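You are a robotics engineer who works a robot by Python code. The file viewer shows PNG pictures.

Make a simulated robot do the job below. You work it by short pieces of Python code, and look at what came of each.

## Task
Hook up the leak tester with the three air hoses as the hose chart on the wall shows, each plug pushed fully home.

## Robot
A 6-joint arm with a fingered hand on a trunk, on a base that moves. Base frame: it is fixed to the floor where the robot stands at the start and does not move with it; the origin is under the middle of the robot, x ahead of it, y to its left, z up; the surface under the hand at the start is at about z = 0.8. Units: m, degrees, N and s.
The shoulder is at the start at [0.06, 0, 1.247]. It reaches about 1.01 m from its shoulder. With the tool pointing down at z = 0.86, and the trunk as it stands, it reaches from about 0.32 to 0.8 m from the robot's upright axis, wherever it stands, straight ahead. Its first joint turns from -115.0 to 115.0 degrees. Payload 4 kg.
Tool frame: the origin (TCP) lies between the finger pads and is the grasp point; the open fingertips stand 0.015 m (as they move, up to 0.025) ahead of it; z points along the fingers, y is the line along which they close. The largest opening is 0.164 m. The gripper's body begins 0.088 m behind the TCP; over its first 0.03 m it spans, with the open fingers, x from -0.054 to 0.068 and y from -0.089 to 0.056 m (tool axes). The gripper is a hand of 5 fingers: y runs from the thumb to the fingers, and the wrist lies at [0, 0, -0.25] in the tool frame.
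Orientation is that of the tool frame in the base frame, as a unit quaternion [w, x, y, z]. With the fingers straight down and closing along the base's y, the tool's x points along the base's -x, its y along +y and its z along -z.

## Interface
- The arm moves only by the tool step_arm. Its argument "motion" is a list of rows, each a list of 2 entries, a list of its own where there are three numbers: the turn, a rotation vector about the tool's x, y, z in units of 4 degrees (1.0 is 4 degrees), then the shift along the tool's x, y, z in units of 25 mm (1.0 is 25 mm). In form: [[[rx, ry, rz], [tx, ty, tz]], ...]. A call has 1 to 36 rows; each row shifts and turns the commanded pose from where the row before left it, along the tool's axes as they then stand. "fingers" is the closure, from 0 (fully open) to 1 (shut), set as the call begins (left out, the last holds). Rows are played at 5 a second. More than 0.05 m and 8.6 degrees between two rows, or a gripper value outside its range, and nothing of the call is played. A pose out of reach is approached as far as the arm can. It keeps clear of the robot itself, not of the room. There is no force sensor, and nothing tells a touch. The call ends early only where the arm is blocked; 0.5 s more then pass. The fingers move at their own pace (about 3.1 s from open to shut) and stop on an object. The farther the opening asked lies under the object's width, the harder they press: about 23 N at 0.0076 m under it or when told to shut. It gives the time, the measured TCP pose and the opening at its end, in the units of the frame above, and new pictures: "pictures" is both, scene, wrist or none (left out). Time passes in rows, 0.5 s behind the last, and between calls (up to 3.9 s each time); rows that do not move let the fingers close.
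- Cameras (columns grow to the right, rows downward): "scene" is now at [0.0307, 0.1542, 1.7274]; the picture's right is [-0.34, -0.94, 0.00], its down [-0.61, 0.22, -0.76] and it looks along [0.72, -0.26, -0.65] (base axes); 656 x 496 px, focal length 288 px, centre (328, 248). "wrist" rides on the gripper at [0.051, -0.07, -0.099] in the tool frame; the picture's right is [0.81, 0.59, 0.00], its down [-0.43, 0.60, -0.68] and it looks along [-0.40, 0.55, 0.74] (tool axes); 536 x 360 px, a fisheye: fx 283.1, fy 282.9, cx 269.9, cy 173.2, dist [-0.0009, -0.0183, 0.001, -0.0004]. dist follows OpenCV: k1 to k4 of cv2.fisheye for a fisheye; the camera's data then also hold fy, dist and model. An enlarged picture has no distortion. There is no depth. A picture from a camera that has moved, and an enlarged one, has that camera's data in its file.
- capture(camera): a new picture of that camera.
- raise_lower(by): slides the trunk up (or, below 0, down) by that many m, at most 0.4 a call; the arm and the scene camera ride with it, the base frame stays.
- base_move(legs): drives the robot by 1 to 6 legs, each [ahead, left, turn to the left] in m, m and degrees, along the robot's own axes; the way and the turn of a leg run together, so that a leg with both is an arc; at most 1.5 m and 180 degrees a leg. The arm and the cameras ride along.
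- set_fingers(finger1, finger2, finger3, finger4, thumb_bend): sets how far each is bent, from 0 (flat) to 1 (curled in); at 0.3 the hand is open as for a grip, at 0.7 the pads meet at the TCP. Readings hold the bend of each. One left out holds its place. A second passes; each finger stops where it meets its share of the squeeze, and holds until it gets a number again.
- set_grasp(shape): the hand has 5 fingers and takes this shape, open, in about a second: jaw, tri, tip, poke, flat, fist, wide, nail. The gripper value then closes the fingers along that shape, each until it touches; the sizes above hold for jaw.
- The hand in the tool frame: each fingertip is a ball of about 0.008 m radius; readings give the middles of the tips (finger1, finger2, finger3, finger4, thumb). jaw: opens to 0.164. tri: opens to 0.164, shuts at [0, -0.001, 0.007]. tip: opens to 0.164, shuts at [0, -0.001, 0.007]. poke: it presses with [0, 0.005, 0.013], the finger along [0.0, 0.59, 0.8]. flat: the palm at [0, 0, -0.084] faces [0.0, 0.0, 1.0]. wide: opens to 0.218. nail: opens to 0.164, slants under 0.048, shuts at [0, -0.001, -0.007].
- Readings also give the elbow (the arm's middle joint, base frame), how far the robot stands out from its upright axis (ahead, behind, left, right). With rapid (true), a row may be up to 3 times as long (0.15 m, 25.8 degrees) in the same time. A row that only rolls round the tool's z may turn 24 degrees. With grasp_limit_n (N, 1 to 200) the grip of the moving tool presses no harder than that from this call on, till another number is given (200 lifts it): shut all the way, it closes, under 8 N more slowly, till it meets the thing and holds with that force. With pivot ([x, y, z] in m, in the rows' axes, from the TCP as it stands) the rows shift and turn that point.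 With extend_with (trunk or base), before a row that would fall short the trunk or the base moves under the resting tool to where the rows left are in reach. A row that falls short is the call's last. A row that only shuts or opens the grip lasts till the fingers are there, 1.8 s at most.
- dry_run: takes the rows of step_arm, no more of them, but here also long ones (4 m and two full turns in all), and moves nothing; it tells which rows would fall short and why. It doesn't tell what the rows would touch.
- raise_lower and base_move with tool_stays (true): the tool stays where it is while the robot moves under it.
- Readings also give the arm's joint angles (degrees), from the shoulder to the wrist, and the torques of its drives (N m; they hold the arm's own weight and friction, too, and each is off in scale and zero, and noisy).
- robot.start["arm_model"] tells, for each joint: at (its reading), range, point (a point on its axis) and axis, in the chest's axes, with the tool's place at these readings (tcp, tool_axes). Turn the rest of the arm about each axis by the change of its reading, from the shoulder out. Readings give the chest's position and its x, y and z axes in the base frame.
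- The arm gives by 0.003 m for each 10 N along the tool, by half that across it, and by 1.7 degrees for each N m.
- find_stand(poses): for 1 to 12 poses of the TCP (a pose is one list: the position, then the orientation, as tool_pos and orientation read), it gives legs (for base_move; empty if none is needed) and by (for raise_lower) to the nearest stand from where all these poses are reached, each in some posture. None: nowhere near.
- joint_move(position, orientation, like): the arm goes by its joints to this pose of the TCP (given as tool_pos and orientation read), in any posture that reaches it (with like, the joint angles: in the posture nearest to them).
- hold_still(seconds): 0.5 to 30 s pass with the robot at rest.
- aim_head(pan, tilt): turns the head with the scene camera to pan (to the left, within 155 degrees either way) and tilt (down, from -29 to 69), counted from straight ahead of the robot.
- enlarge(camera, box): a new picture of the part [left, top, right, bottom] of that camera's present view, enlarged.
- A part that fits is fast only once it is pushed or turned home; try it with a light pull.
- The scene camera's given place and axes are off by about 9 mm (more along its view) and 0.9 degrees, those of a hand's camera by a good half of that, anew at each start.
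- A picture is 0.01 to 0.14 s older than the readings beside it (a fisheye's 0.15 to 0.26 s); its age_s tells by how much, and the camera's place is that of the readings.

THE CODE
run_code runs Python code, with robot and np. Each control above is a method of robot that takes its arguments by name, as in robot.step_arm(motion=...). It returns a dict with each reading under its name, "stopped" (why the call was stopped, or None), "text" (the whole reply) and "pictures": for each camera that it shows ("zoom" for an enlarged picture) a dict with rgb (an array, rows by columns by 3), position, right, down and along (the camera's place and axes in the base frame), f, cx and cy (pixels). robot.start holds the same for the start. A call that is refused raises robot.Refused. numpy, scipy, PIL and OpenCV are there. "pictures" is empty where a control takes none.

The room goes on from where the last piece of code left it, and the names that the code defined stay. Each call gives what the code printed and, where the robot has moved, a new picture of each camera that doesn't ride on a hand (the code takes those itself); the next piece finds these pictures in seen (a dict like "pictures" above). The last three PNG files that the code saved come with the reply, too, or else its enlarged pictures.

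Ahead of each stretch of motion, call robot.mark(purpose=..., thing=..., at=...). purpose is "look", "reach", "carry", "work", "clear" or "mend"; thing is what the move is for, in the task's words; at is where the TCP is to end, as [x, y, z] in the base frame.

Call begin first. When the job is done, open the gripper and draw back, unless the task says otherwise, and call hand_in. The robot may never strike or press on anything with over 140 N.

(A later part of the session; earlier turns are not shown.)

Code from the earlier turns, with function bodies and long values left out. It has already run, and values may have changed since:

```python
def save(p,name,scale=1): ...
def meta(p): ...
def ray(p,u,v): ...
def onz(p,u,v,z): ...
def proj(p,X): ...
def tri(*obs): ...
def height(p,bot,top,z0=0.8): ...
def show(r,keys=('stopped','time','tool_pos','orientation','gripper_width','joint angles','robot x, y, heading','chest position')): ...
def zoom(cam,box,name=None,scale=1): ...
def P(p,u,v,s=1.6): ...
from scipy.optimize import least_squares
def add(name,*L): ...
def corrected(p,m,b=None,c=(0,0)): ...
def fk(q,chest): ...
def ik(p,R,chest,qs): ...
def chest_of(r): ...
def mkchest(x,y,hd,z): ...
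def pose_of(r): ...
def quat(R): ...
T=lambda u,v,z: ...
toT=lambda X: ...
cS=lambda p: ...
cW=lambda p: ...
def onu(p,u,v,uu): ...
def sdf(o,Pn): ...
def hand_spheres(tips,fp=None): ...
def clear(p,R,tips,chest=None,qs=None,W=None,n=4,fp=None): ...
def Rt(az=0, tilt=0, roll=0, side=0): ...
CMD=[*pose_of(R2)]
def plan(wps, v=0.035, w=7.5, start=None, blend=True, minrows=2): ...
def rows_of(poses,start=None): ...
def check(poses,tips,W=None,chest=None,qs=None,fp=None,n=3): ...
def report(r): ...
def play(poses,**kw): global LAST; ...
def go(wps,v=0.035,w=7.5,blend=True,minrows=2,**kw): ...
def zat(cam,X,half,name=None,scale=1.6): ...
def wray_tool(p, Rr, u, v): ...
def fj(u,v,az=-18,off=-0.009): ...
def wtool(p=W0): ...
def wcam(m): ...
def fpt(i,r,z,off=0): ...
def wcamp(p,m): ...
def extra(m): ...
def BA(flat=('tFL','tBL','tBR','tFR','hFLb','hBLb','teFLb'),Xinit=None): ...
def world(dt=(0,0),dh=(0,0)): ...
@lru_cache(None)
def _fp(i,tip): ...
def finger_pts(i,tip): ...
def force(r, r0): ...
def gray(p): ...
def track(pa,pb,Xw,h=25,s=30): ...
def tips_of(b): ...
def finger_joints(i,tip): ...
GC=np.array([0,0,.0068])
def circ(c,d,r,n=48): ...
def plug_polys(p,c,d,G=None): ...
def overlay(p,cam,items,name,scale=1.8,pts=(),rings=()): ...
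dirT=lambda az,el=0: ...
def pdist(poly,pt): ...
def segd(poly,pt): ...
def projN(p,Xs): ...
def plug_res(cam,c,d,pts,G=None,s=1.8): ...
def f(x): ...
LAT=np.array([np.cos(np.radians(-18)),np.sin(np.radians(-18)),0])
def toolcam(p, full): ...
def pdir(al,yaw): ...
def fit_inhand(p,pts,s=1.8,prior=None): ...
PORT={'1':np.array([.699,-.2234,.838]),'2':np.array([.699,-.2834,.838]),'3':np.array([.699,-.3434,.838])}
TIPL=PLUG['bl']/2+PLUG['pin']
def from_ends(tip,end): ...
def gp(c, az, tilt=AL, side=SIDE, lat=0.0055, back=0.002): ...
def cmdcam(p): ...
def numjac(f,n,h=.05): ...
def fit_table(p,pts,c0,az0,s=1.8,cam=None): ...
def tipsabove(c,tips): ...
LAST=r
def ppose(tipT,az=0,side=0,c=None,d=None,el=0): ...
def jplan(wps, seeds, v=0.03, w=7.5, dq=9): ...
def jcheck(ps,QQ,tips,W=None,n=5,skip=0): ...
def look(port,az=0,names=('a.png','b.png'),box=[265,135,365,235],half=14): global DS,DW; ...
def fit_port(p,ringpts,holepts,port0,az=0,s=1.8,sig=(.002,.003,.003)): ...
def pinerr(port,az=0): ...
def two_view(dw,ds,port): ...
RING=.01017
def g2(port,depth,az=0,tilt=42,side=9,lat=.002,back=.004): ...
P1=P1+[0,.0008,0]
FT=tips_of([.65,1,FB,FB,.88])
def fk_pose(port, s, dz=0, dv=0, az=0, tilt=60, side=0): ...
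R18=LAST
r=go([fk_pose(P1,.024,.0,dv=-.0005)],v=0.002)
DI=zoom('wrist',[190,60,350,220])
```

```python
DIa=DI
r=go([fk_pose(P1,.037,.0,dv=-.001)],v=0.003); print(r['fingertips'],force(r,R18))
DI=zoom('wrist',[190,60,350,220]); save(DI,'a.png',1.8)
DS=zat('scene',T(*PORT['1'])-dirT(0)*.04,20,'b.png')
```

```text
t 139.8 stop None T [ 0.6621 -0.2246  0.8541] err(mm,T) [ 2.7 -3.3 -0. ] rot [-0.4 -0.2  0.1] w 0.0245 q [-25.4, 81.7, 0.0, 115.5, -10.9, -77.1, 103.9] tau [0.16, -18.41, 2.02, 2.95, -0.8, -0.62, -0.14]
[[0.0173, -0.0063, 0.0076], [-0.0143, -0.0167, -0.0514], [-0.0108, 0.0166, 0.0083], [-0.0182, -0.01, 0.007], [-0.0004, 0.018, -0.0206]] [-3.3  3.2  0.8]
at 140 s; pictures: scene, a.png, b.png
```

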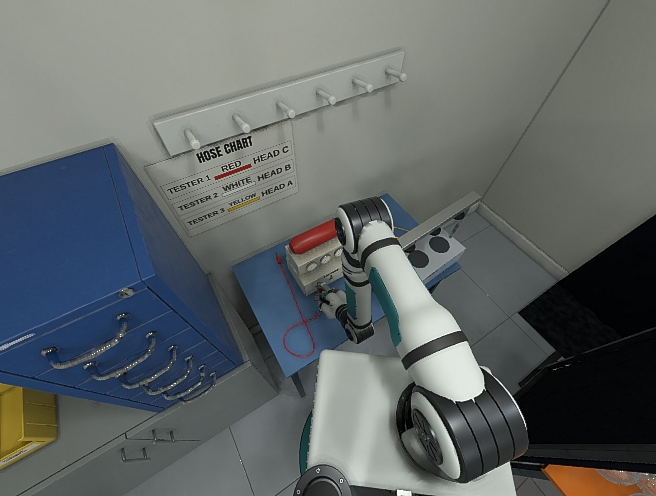

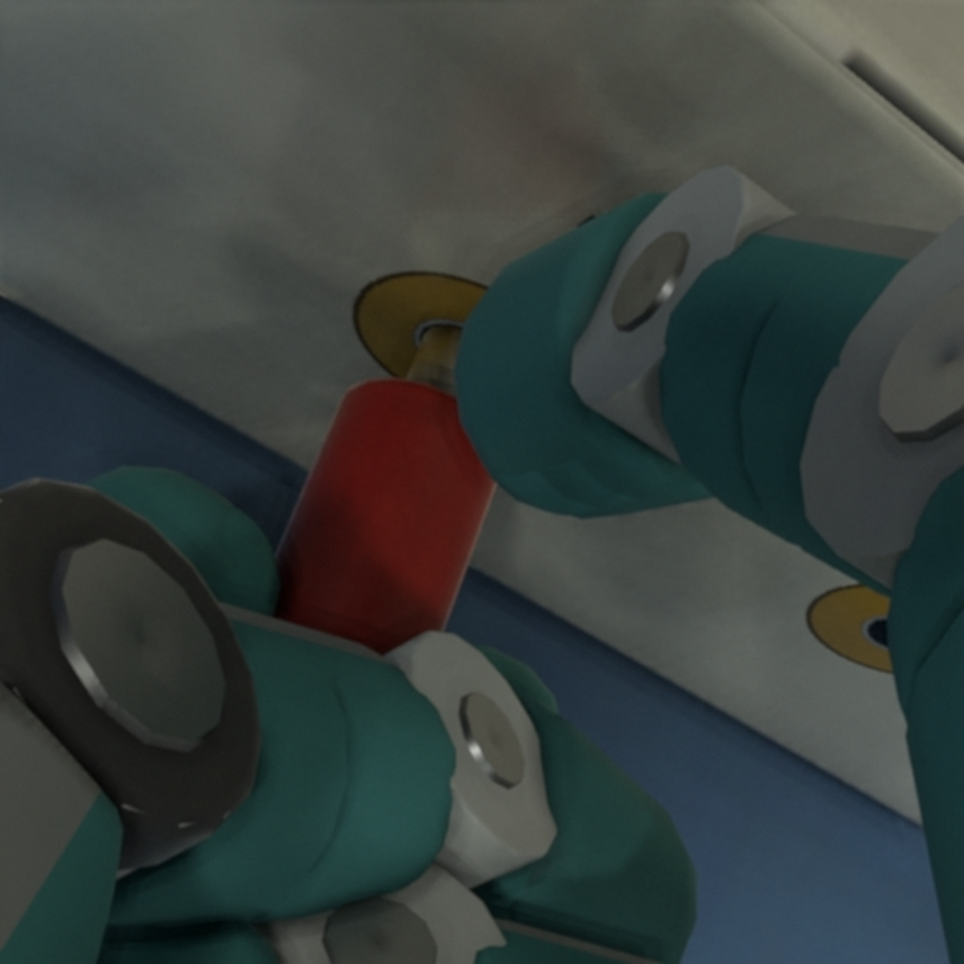

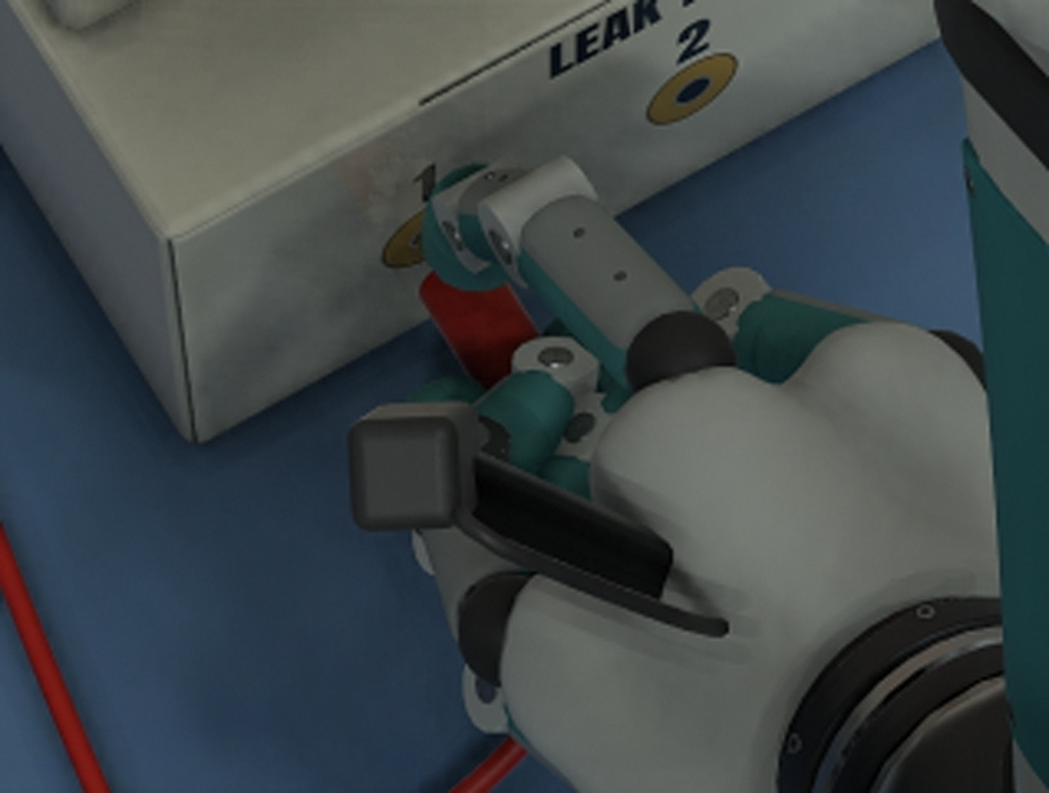

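```python
r=go([fk_pose(P1,.054,.0,dv=-.001)],v=0.005); print(r['fingertips'],force(r,R18)); R19=r
DI=zoom('wrist',[190,60,350,220]); save(DI,'a.png',1.8)
DS=zat('scene',T(*PORT['1'])-dirT(0)*.04,20,'b.png')
```

```text
t 141.5 stop None T [ 0.6438 -0.2229  0.8555] err(mm,T) [ 1.3 -1.5  1.4] rot [-0.2  0.1  0.1] w 0.0226 q [-24.6, 82.2, 0.0, 117.5, -11.5, -79.2, 103.4] tau [1.36, -19.66, 2.11, 0.76, 0.05, -0.87, -0.23]
[[0.0173, -0.0063, 0.0076], [-0.0138, -0.0169, -0.0524], [-0.0097, 0.0147, 0.0068], [-0.0138, -0.0056, 0.0047], [0.0005, 0.0173, -0.018]] [ 0.5 -0.1 -0.7]
at 141 s; pictures: scene, a.png, b.png
```

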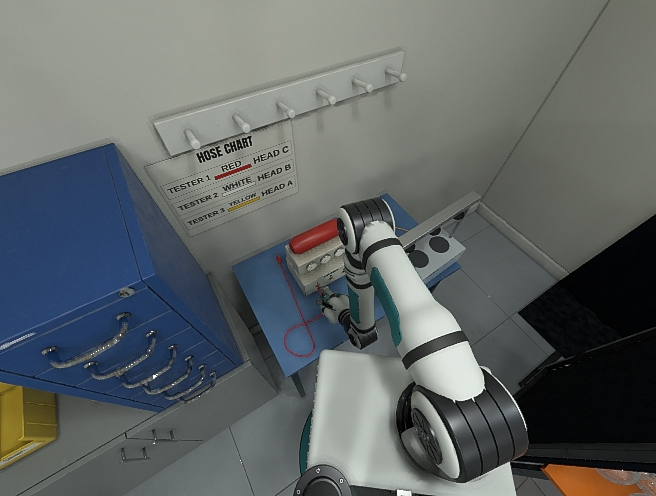

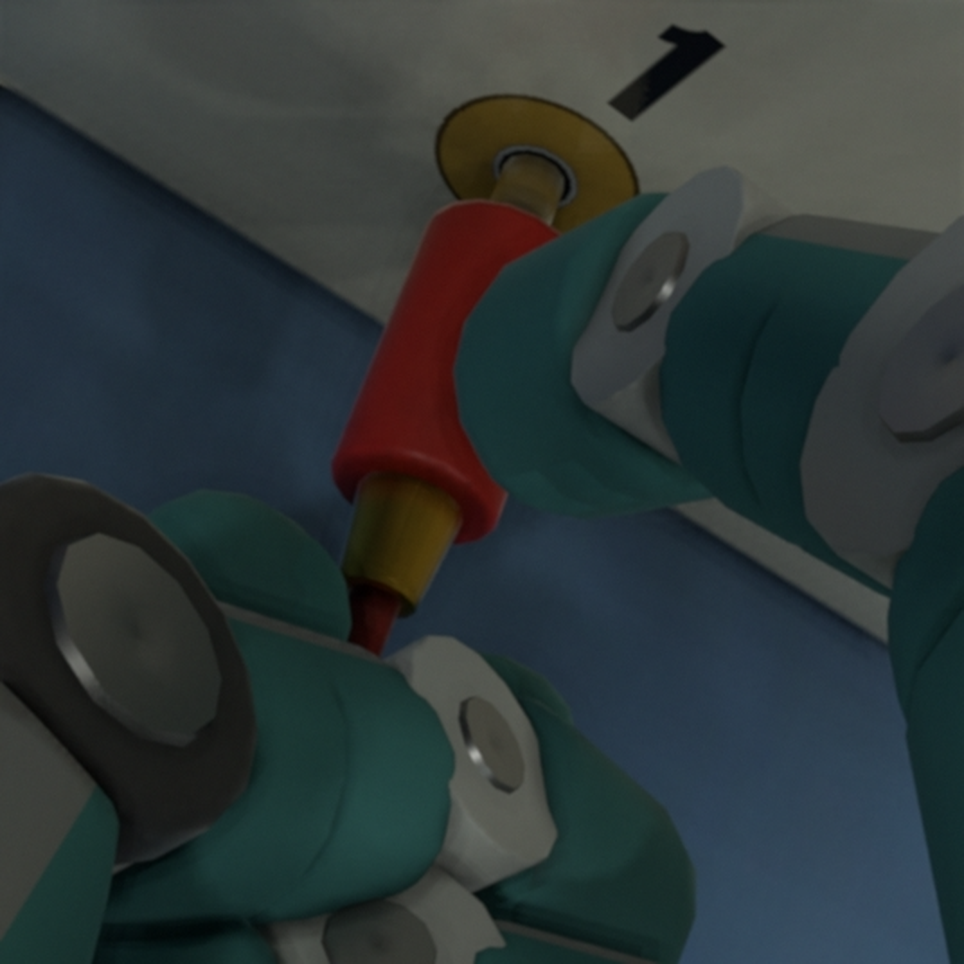

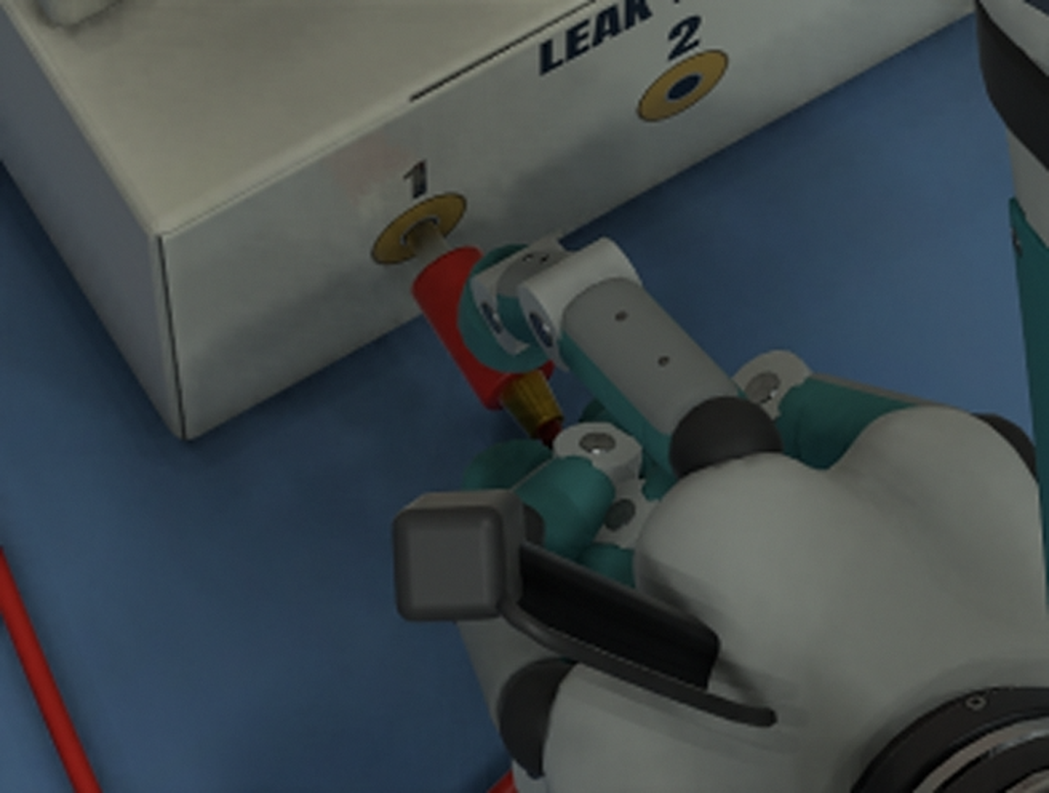

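```python
def fit_socket(p,ring,pts,port,az=0,s=1.8,d0=20):
    cam=cmdcam(p)
    def un(x):
        Xp=T(*(port+x[:3]/1000)); d=dirT(az+x[4],x[5]); return Xp,Xp+d*(x[3]/1000-TIPL),d
    def f(x):
        Xp,c,d=un(x); poly=projN(cam,circ(Xp,dirT(az),RING,72))
        return np.r_[[segd(poly,(np.array(pt)+.5)/s-.5) for pt in ring],plug_res(cam,c,d,pts,s=s),x[:3]/3,x[4:]/4]
    sol=least_squares(f,[0,0,0,d0,0,0],jac=numjac(f,6),loss='soft_l1'); J=sol.jac
    print('port offset',sol.x[:3].round(1),'depth %.1f yaw %.1f pitch %.1f'%tuple(sol.x[3:]),'sd',np.sqrt(np.diag(np.linalg.inv(J.T@J))).round(1),'maxres',np.abs(sol.fun).max().round(1))
    return un(sol.x),sol.x
(Xp,c,d),x=fit_socket(DI,[(436,150),(455,110),(500,95),(570,110),(620,145),(638,190),(455,200)],dict(bar=[(465,201),(435,217),(385,340),(333,465),(345,498),(470,542),(500,515),(506,495),(556,232),(520,208)],fer=[(362,482),(341,568),(412,614),(458,530)],pin=[(505,168),(490,200),(563,190),(553,222)]),P1)
overlay(DI,cmdcam(DI),[(c,d)],'a.png',rings=[(Xp,dirT(0),RING)],pts=[CMD[0]+CMD[1]@np.array(t) for t in LAST['fingertips']])
print([ (toT(CMD[0]+CMD[1]@np.array(t))-toT(Xp)).round(4) for t in LAST['fingertips']])
```

```text
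port offset [ 1.3 -1.1  2.3] depth 20.5 yaw 0.2 pitch 2.7 sd [0.7 0.3 0.7 0.7 0.9 2.5] maxres 2.3
[array([-0.0383,  0.0008,  0.0256]), array([-0.1034,  0.0205,  0.0328]), array([-0.0551, -0.0108, -0.0019]), array([-0.0557,  0.0097,  0.0012]), array([-0.0721, -0.0165,  0.0182])]
at 141 s; pictures: a.png
```

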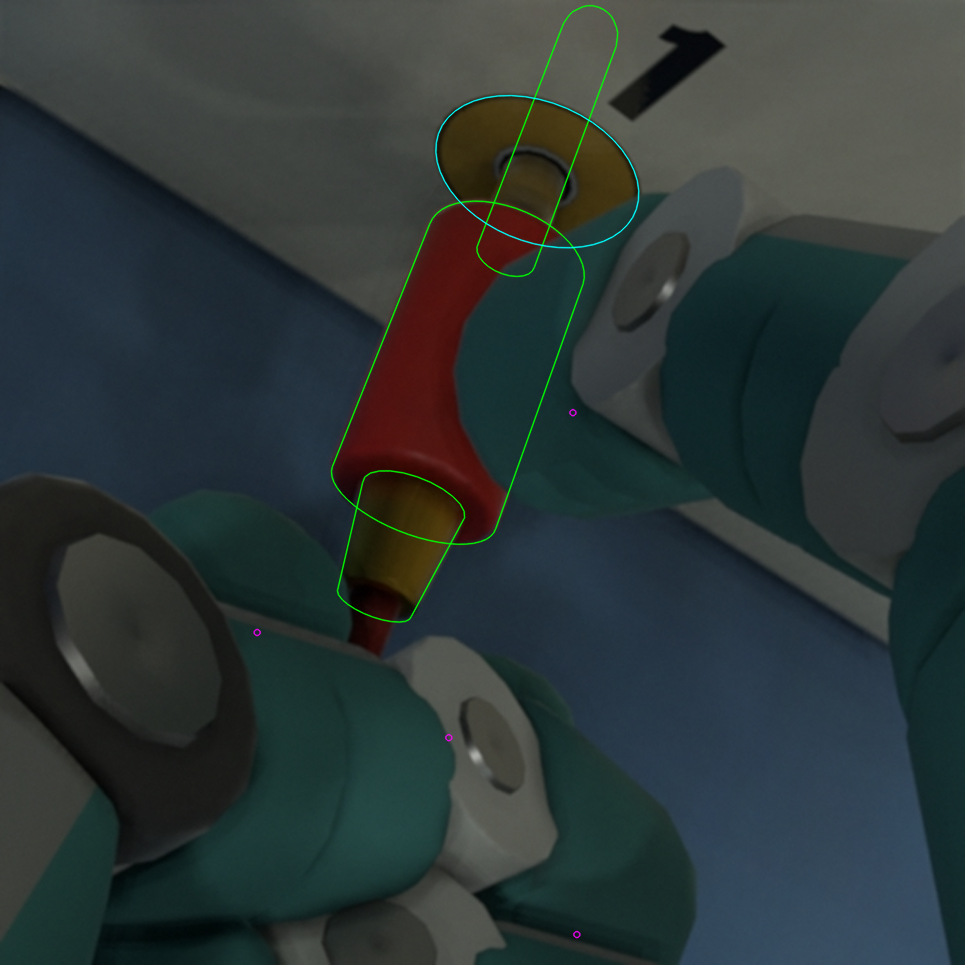

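```python
P1f=toT(Xp)
def tp_pose(port,s,dz=-.008,dv=0,az=0,tilt=60):
    R=Rt(az=az,tilt=tilt,side=0,roll=198); return (T(*port)-dirT(az)*s+dirT(az+90)*dv+[0,0,dz]-R@(GC-LAT*.0093),R)
ps=plan([tp_pose(P1f,.052),tp_pose(P1f,.0425)],v=0.005,blend=False); check(ps,FT,n=3)
r=play(ps); print(r['fingertips'],force(r,R19))
r=robot.set_fingers(finger1=.70,finger3=.705,finger4=.705); print(r['bend'],r['fingertips']); report(r); print(force(r,R19)); LAST=r
DI=zoom('wrist',[190,60,350,220]); save(DI,'a.png',1.8)
DS=zat('scene',T(*PORT['1'])-dirT(0)*.04,20,'b.png')
```

```text
6 rows, ikerr 0.0 qend [-26.  84.   0. 114. -11. -78. 104.] qmin [-26.  83.   0. 114. -11. -79. 104.] qmax [-25.  84.   0. 117. -11. -78. 104.] [('f3/table', (17, 2)), ('f4/table', (17, 2)), ('f1/tlow', (23, 5))]
t 143.2 stop None T [ 0.6511 -0.2213  0.8454] err(mm,T) [-1.7  0.1  1.3] rot [-0.2  0.2  0.1] w 0.0238 q [-25.1, 83.4, 0.0, 115.0, -11.2, -77.9, 103.8] tau [1.17, -20.63, 2.08, 0.17, 0.1, -0.97, -0.22]
[[0.0173, -0.0063, 0.0076], [-0.0142, -0.0169, -0.0507], [-0.0114, 0.0152, 0.0071], [-0.0138, -0.0053, 0.0046], [0.0001, 0.0172, -0.0186]] [ 1.4 -0.1 -0.2]
[0.66, 1.0, 0.65, 0.67, 0.87] [[0.0134, -0.0036, 0.0103], [-0.0142, -0.0169, -0.0507], [-0.0082, 0.0109, 0.0109], [-0.011, -0.0041, 0.0088], [-0.0003, 0.0166, -0.0175]]
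t 144.3 stop None T [ 0.65   -0.2215  0.846 ] err(mm,T) [-2.8 -0.   1.9] rot [-0.   0.3  0.2] w 0.0226 q [-25.0, 83.4, 0.0, 115.2, -11.3, -78.1, 103.8] tau [1.63, -21.66, 2.05, -2.25, 0.44, -1.14, -0.25]
[ 6.1 -1.6 -2.5]
at 144 s; pictures: scene, a.png, b.png
```

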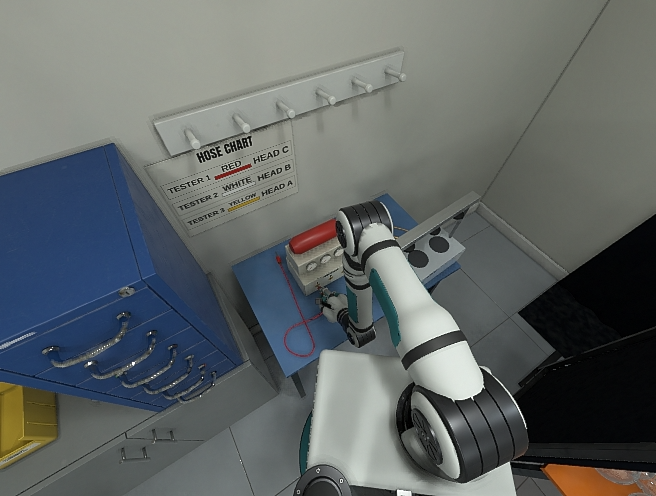

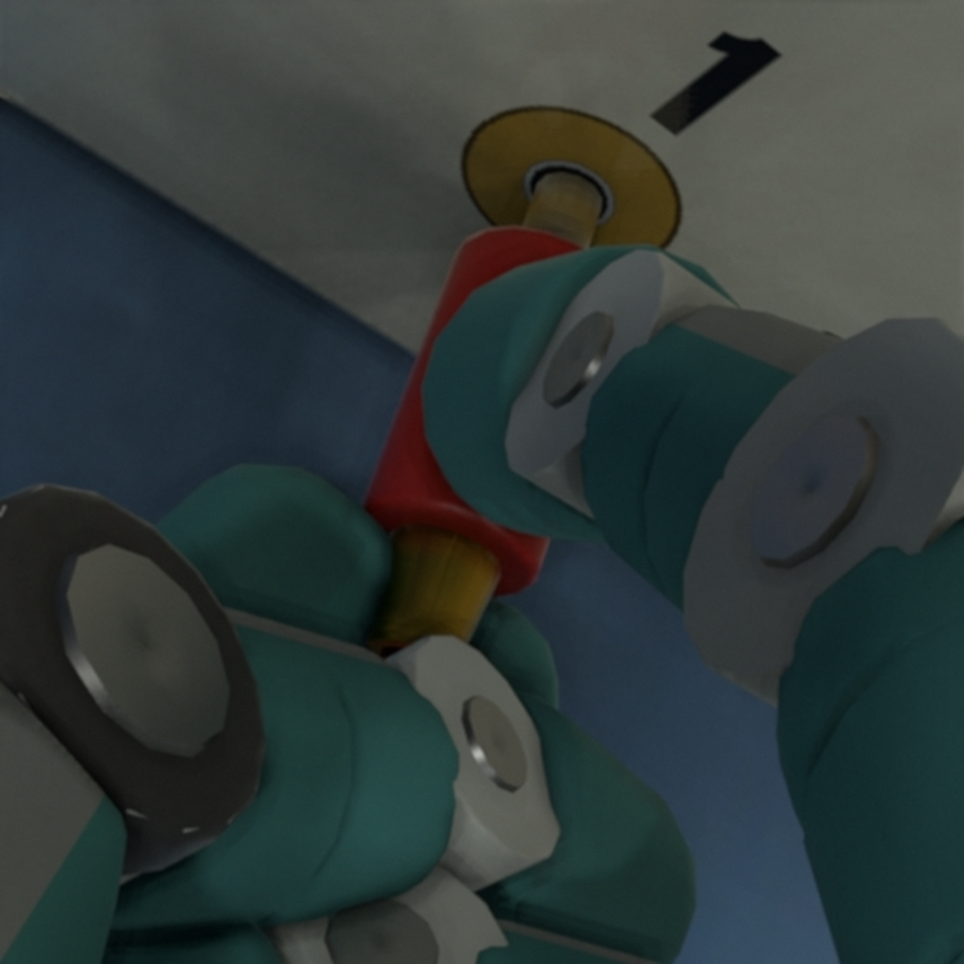

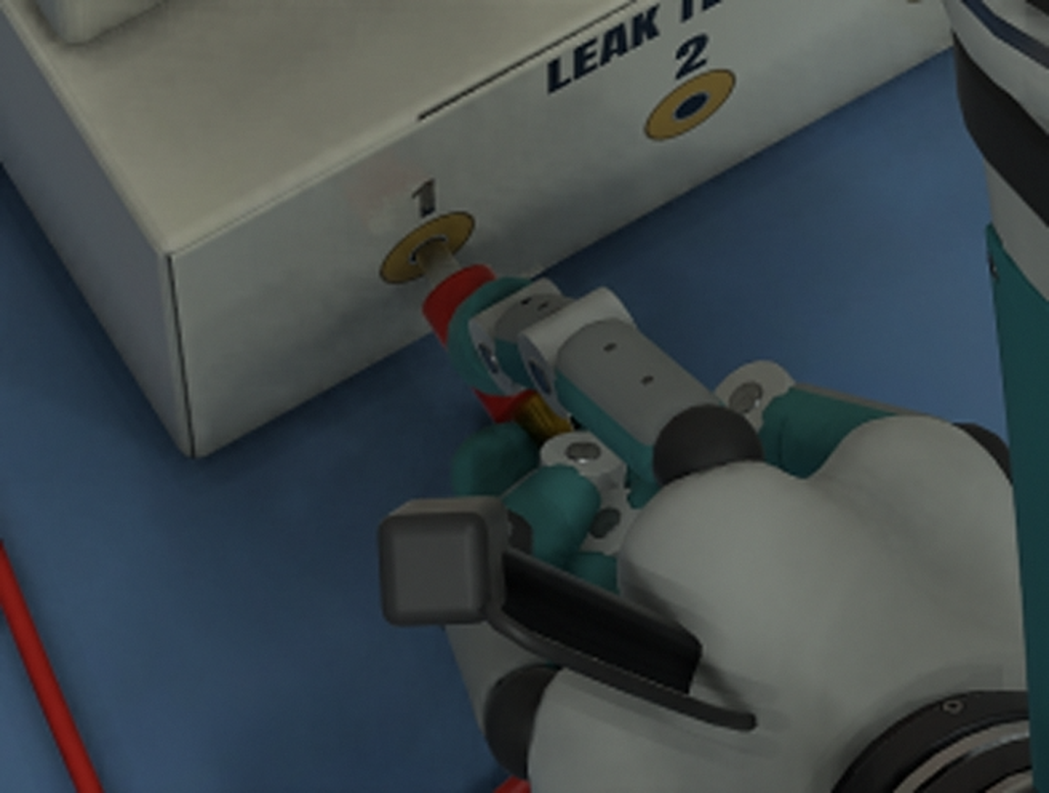

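```python
r=go([tp_pose(P1f,.0335,dz=-.007,dv=.0005)],v=0.002); print(r['fingertips'],force(r,R19))
DI=zoom('wrist',[190,60,350,220]); save(DI,'a.png',1.8)
DS=zat('scene',T(*PORT['1'])-dirT(0)*.04,20,'b.png')
```

```text
t 145.8 stop None T [ 0.6533 -0.2209  0.846 ] err(mm,T) [-8.5  0.   0.9] rot [-0.1  0.6  0.2] w 0.0221 q [-25.6, 83.0, 0.0, 115.0, -10.7, -77.1, 104.1] tau [-0.06, -26.82, 2.0, -6.92, -0.06, -2.08, -0.21]
[[0.0127, -0.0036, 0.0088], [-0.0142, -0.0169, -0.0507], [-0.01, 0.0103, 0.0115], [-0.0107, -0.0026, 0.0085], [0.0003, 0.0176, -0.0194]] [16.4  0.4 -3.7]
at 146 s; pictures: scene, a.png, b.png
```

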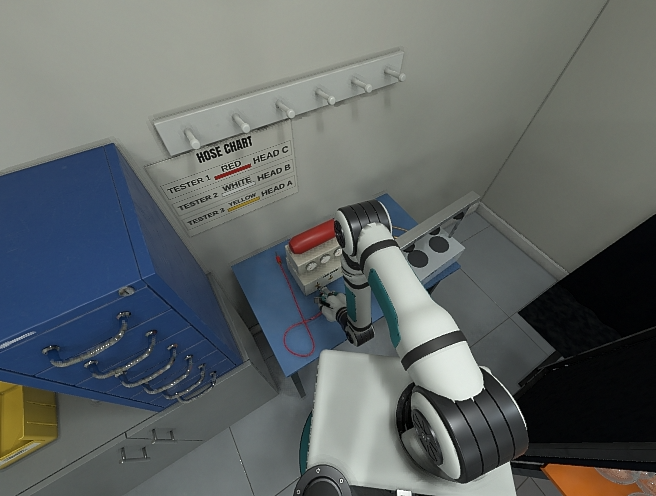

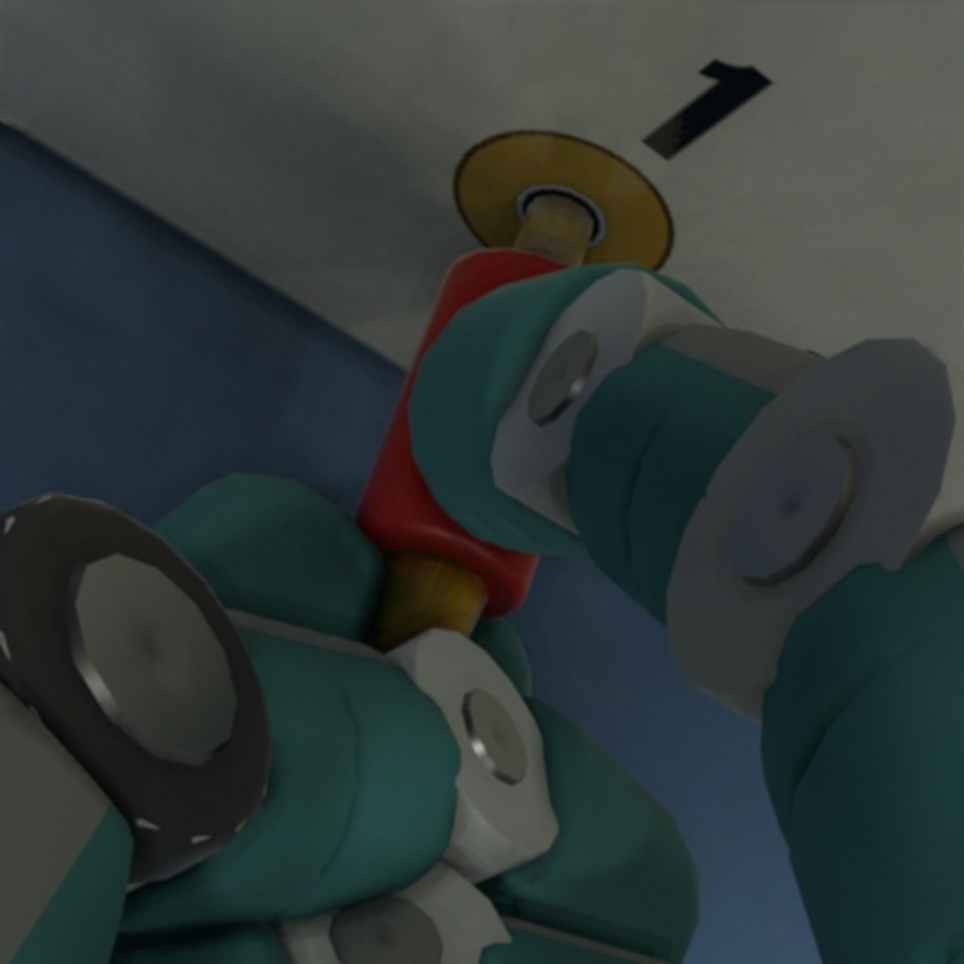

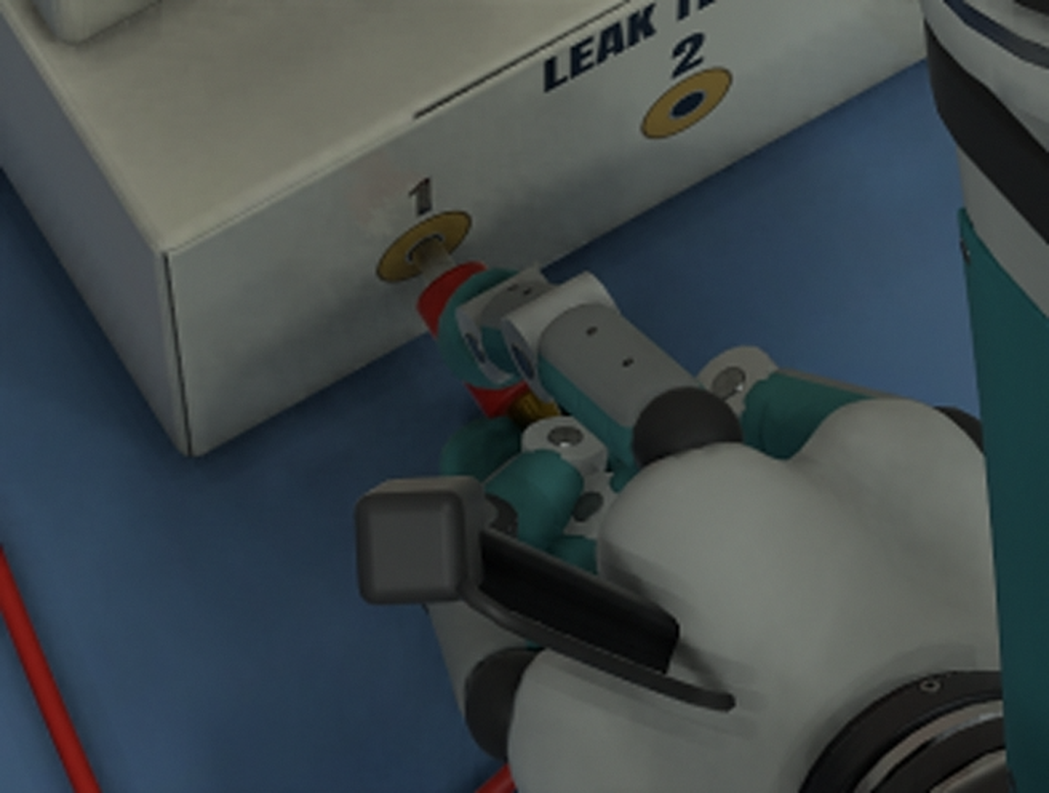

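```python
r=go([tp_pose(P1f,.0335,dz=-.005,dv=.0005)],v=0.002); print(r['fingertips'],force(r,R19))
r=go([tp_pose(P1f,.025,dz=-.004,dv=.0005)],v=0.002); print(r['fingertips'],force(r,R19))
DI=zoom('wrist',[190,60,350,220]); save(DI,'a.png',1.8)
DS=zat('scene',T(*PORT['1'])-dirT(0)*.04,20,'b.png')
```

```text
t 146.7 stop None T [ 0.6567 -0.2203  0.8462] err(mm,T) [-5.1  0.7 -0.9] rot [-0.1  0.6  0.3] w 0.0229 q [-25.7, 82.8, 0.0, 114.8, -10.7, -76.7, 104.2] tau [1.57, -25.03, 1.99, -4.27, 0.07, -2.05, -0.27]
[[0.0126, -0.0033, 0.0094], [-0.0142, -0.0169, -0.0507], [-0.01, 0.0103, 0.0115], [-0.0097, -0.0042, 0.0079], [0.0003, 0.0176, -0.0194]] [ 9.8 -0.8 -0.1]
t 148.4 stop None T [ 0.6622 -0.2216  0.8482] err(mm,T) [-8.1 -0.6  0.1] rot [-0.1  0.7  0.2] w 0.0231 q [-25.9, 82.4, 0.0, 114.2, -10.7, -75.6, 104.5] tau [1.61, -28.73, 1.96, -8.49, 0.32, -2.76, -0.26]
[[0.0126, -0.0033, 0.0094], [-0.0142, -0.0169, -0.0507], [-0.01, 0.0103, 0.0115], [-0.0097, -0.0042, 0.0079], [-0.0002, 0.0185, -0.0201]] [18.2 -1.9 -1.8]
at 148 s; pictures: scene, a.png, b.png
```

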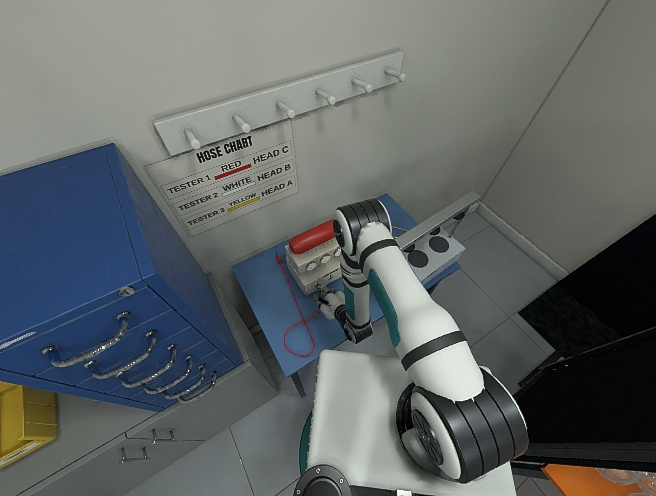

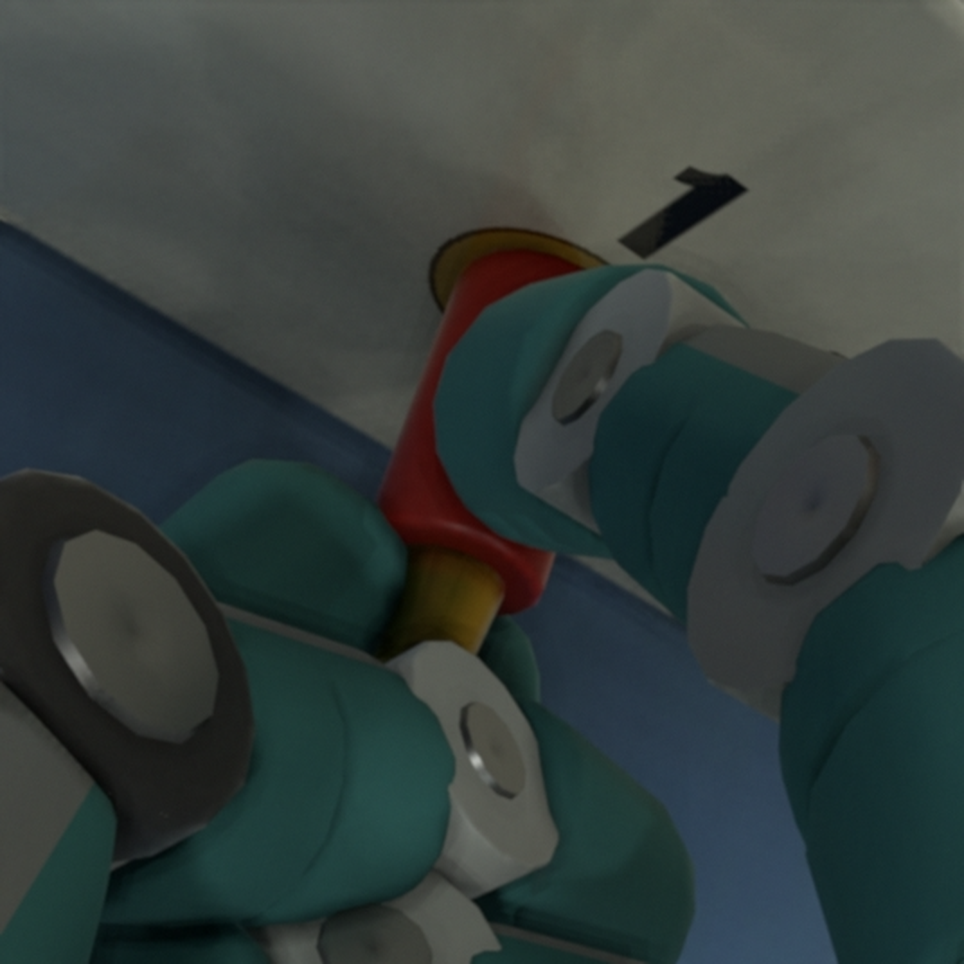

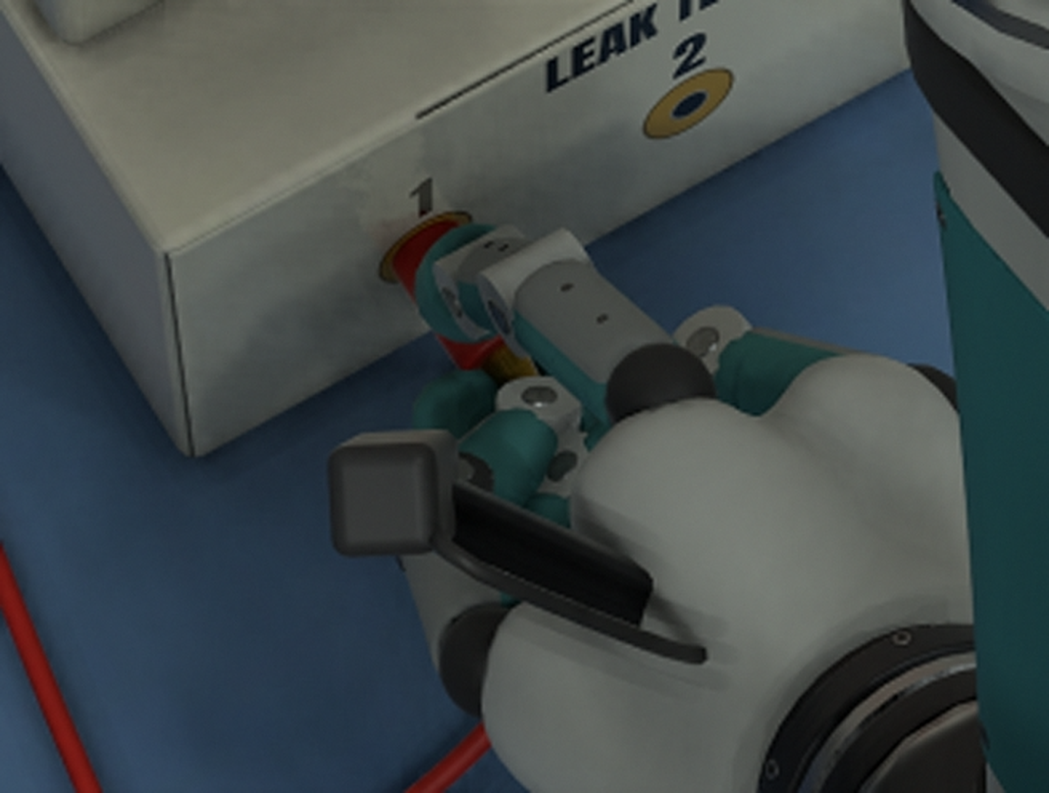

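```python
_,x=fit_socket(DI,[(429,275),(450,238),(500,227),(560,240),(605,262),(443,308)],dict(bar=[(505,250),(468,272),(430,365),(379,497),(390,530),(520,612),(550,575),(580,266)]),P1f+[.008,0,0],d0=29)
r=go([tp_pose(P1f,.022,dz=-.0035,dv=.001)],v=0.002); print(force(r,R19))
DIa=zoom('wrist',[190,60,350,220]); save(DIa,'a.png',1.8)
r=go([tp_pose(P1f,.047,dz=-.007,dv=.0005)],v=0.005); print(r['fingertips'],force(r,R19))
DI=zoom('wrist',[190,60,350,220]); save(DI,'b.png',1.8)
```

```text
port offset [ 2.2 -1.7  0.6] depth 30.0 yaw 1.4 pitch -0.3 sd [0.6 0.3 0.8 0.5 1.8 3.4] maxres 9.7
t 149.5 stop None T [ 0.664  -0.2211  0.8476] err(mm,T) [-9.3 -0.6 -1. ] rot [-0.1  0.9  0.1] w 0.0208 q [-26.2, 82.1, 0.0, 114.3, -10.2, -75.1, 104.6] tau [-0.14, -30.07, 2.08, -9.06, -0.16, -2.95, -0.23]
[20.1  0.5 -1.8]
t 151.6 stop None T [ 0.6492 -0.223   0.8461] err(mm,T) [ 0.9 -2.   1. ] rot [-0.1  0.   0.3] w 0.0231 q [-24.8, 83.5, 0.0, 115.3, -11.5, -78.6, 103.6] tau [1.7, -18.16, 2.08, 1.35, 0.11, -0.38, -0.27]
[[0.012, -0.0027, 0.0101], [-0.0142, -0.0169, -0.0507], [-0.0083, 0.0078, 0.0083], [-0.0085, -0.0057, 0.0069], [-0.0004, 0.0182, -0.0193]] [-0.9 -0.2 -1.8]
at 152 s; pictures: scene, a.png, b.png
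```

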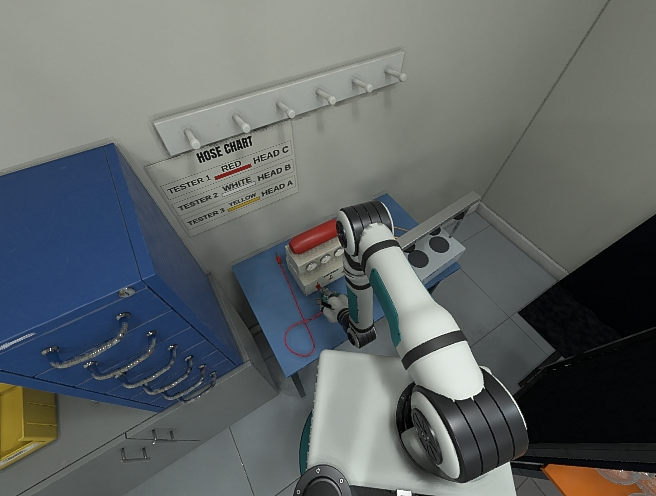

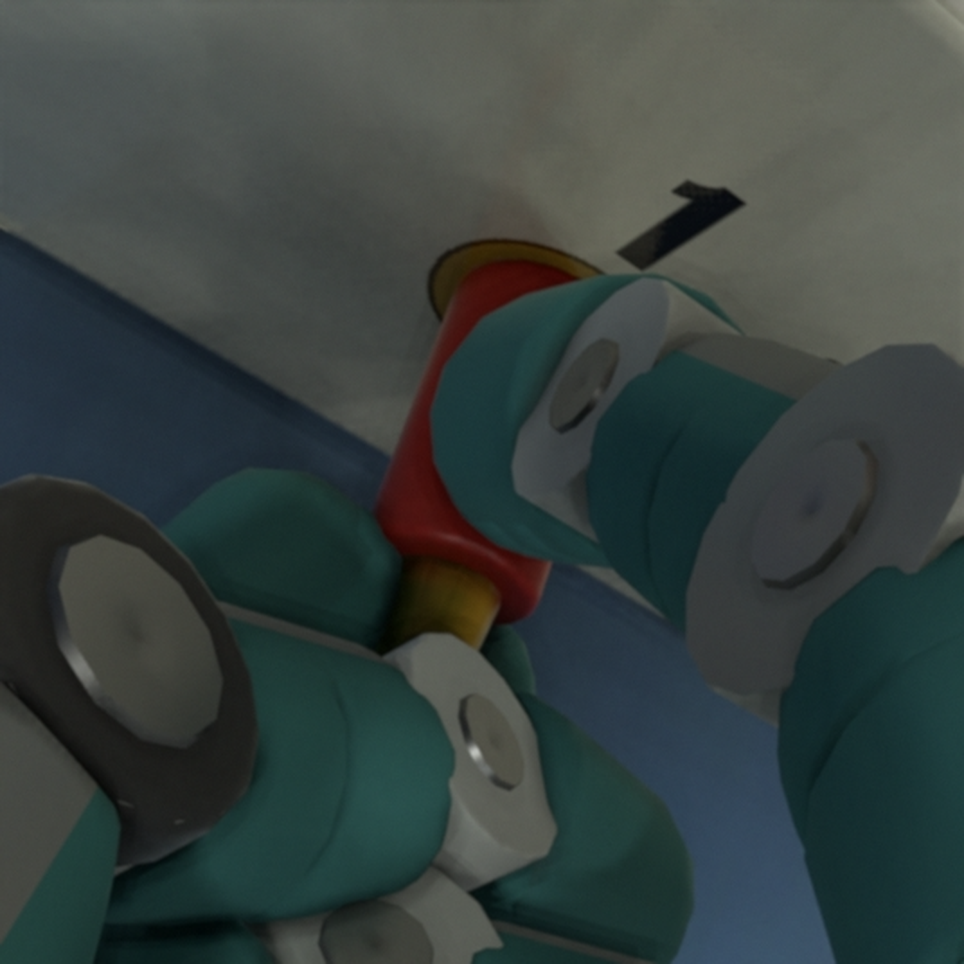

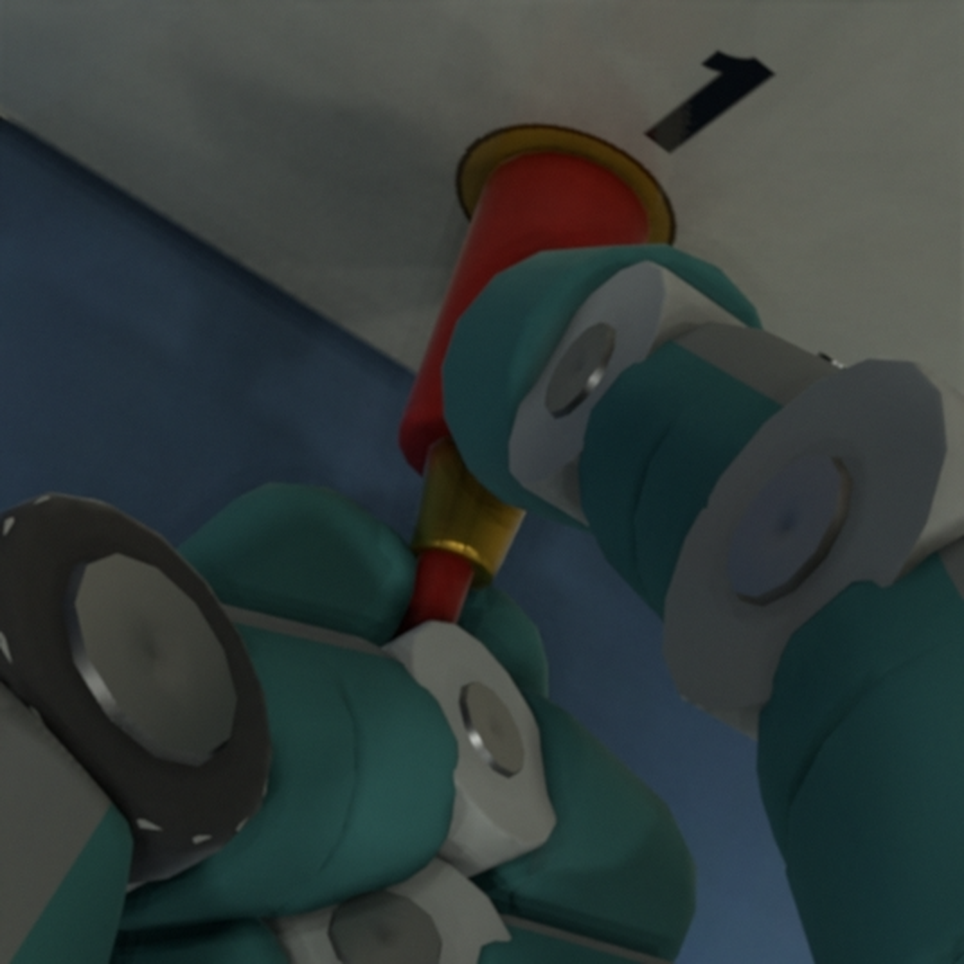

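```python
r=robot.capture(camera='scene'); S0=r['pictures']['scene']; save(S0,'s.png',1.6)
r=robot.capture(camera='wrist'); W0=r['pictures']['wrist']; save(W0,'w.png',1.6)
print(r['text'])
print(CMD)
```

```text
taken
[array([ 0.6724, -0.1303,  0.8451]), array([[ 0.5133, -0.0231,  0.8579],
       [-0.2411, -0.9632,  0.1183],
       [ 0.8236, -0.2676, -0.5   ]])]
at 152 s; pictures: s.png, w.png
```

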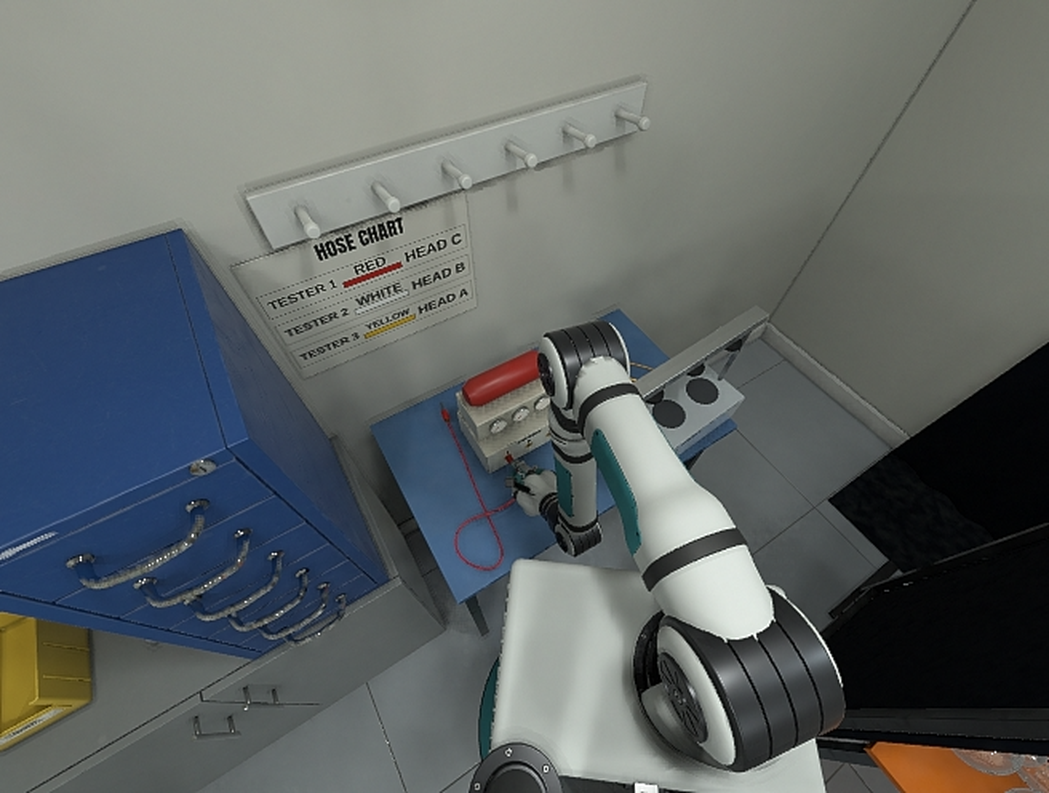

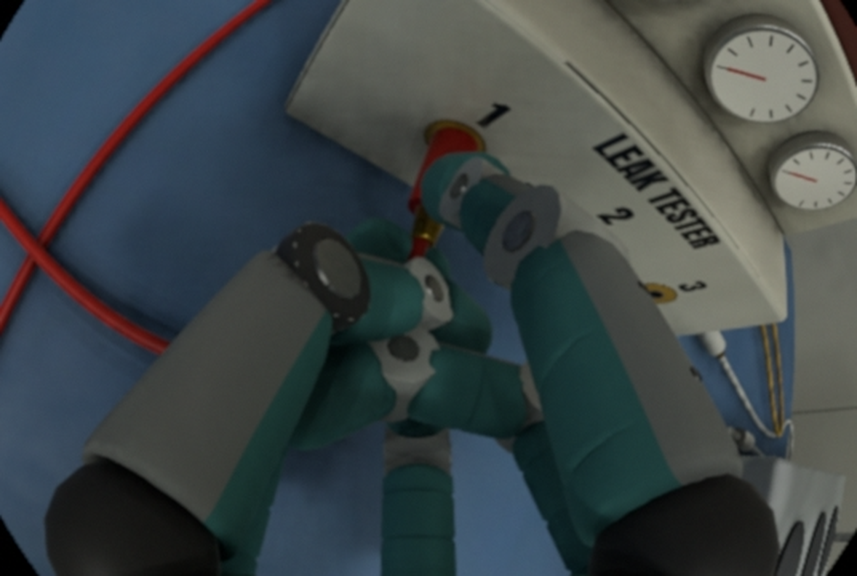

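```python
DI=zoom('wrist',[235,55,335,155],'a.png',1.8)
Z1=zoom('scene',[225,170,485,390],'b.png',1.6)
print(DI['rgb'].shape,Z1['rgb'].shape)
```

```text
(536, 536, 3) (496, 656, 3)
at 152 s; pictures: a.png, b.png
```

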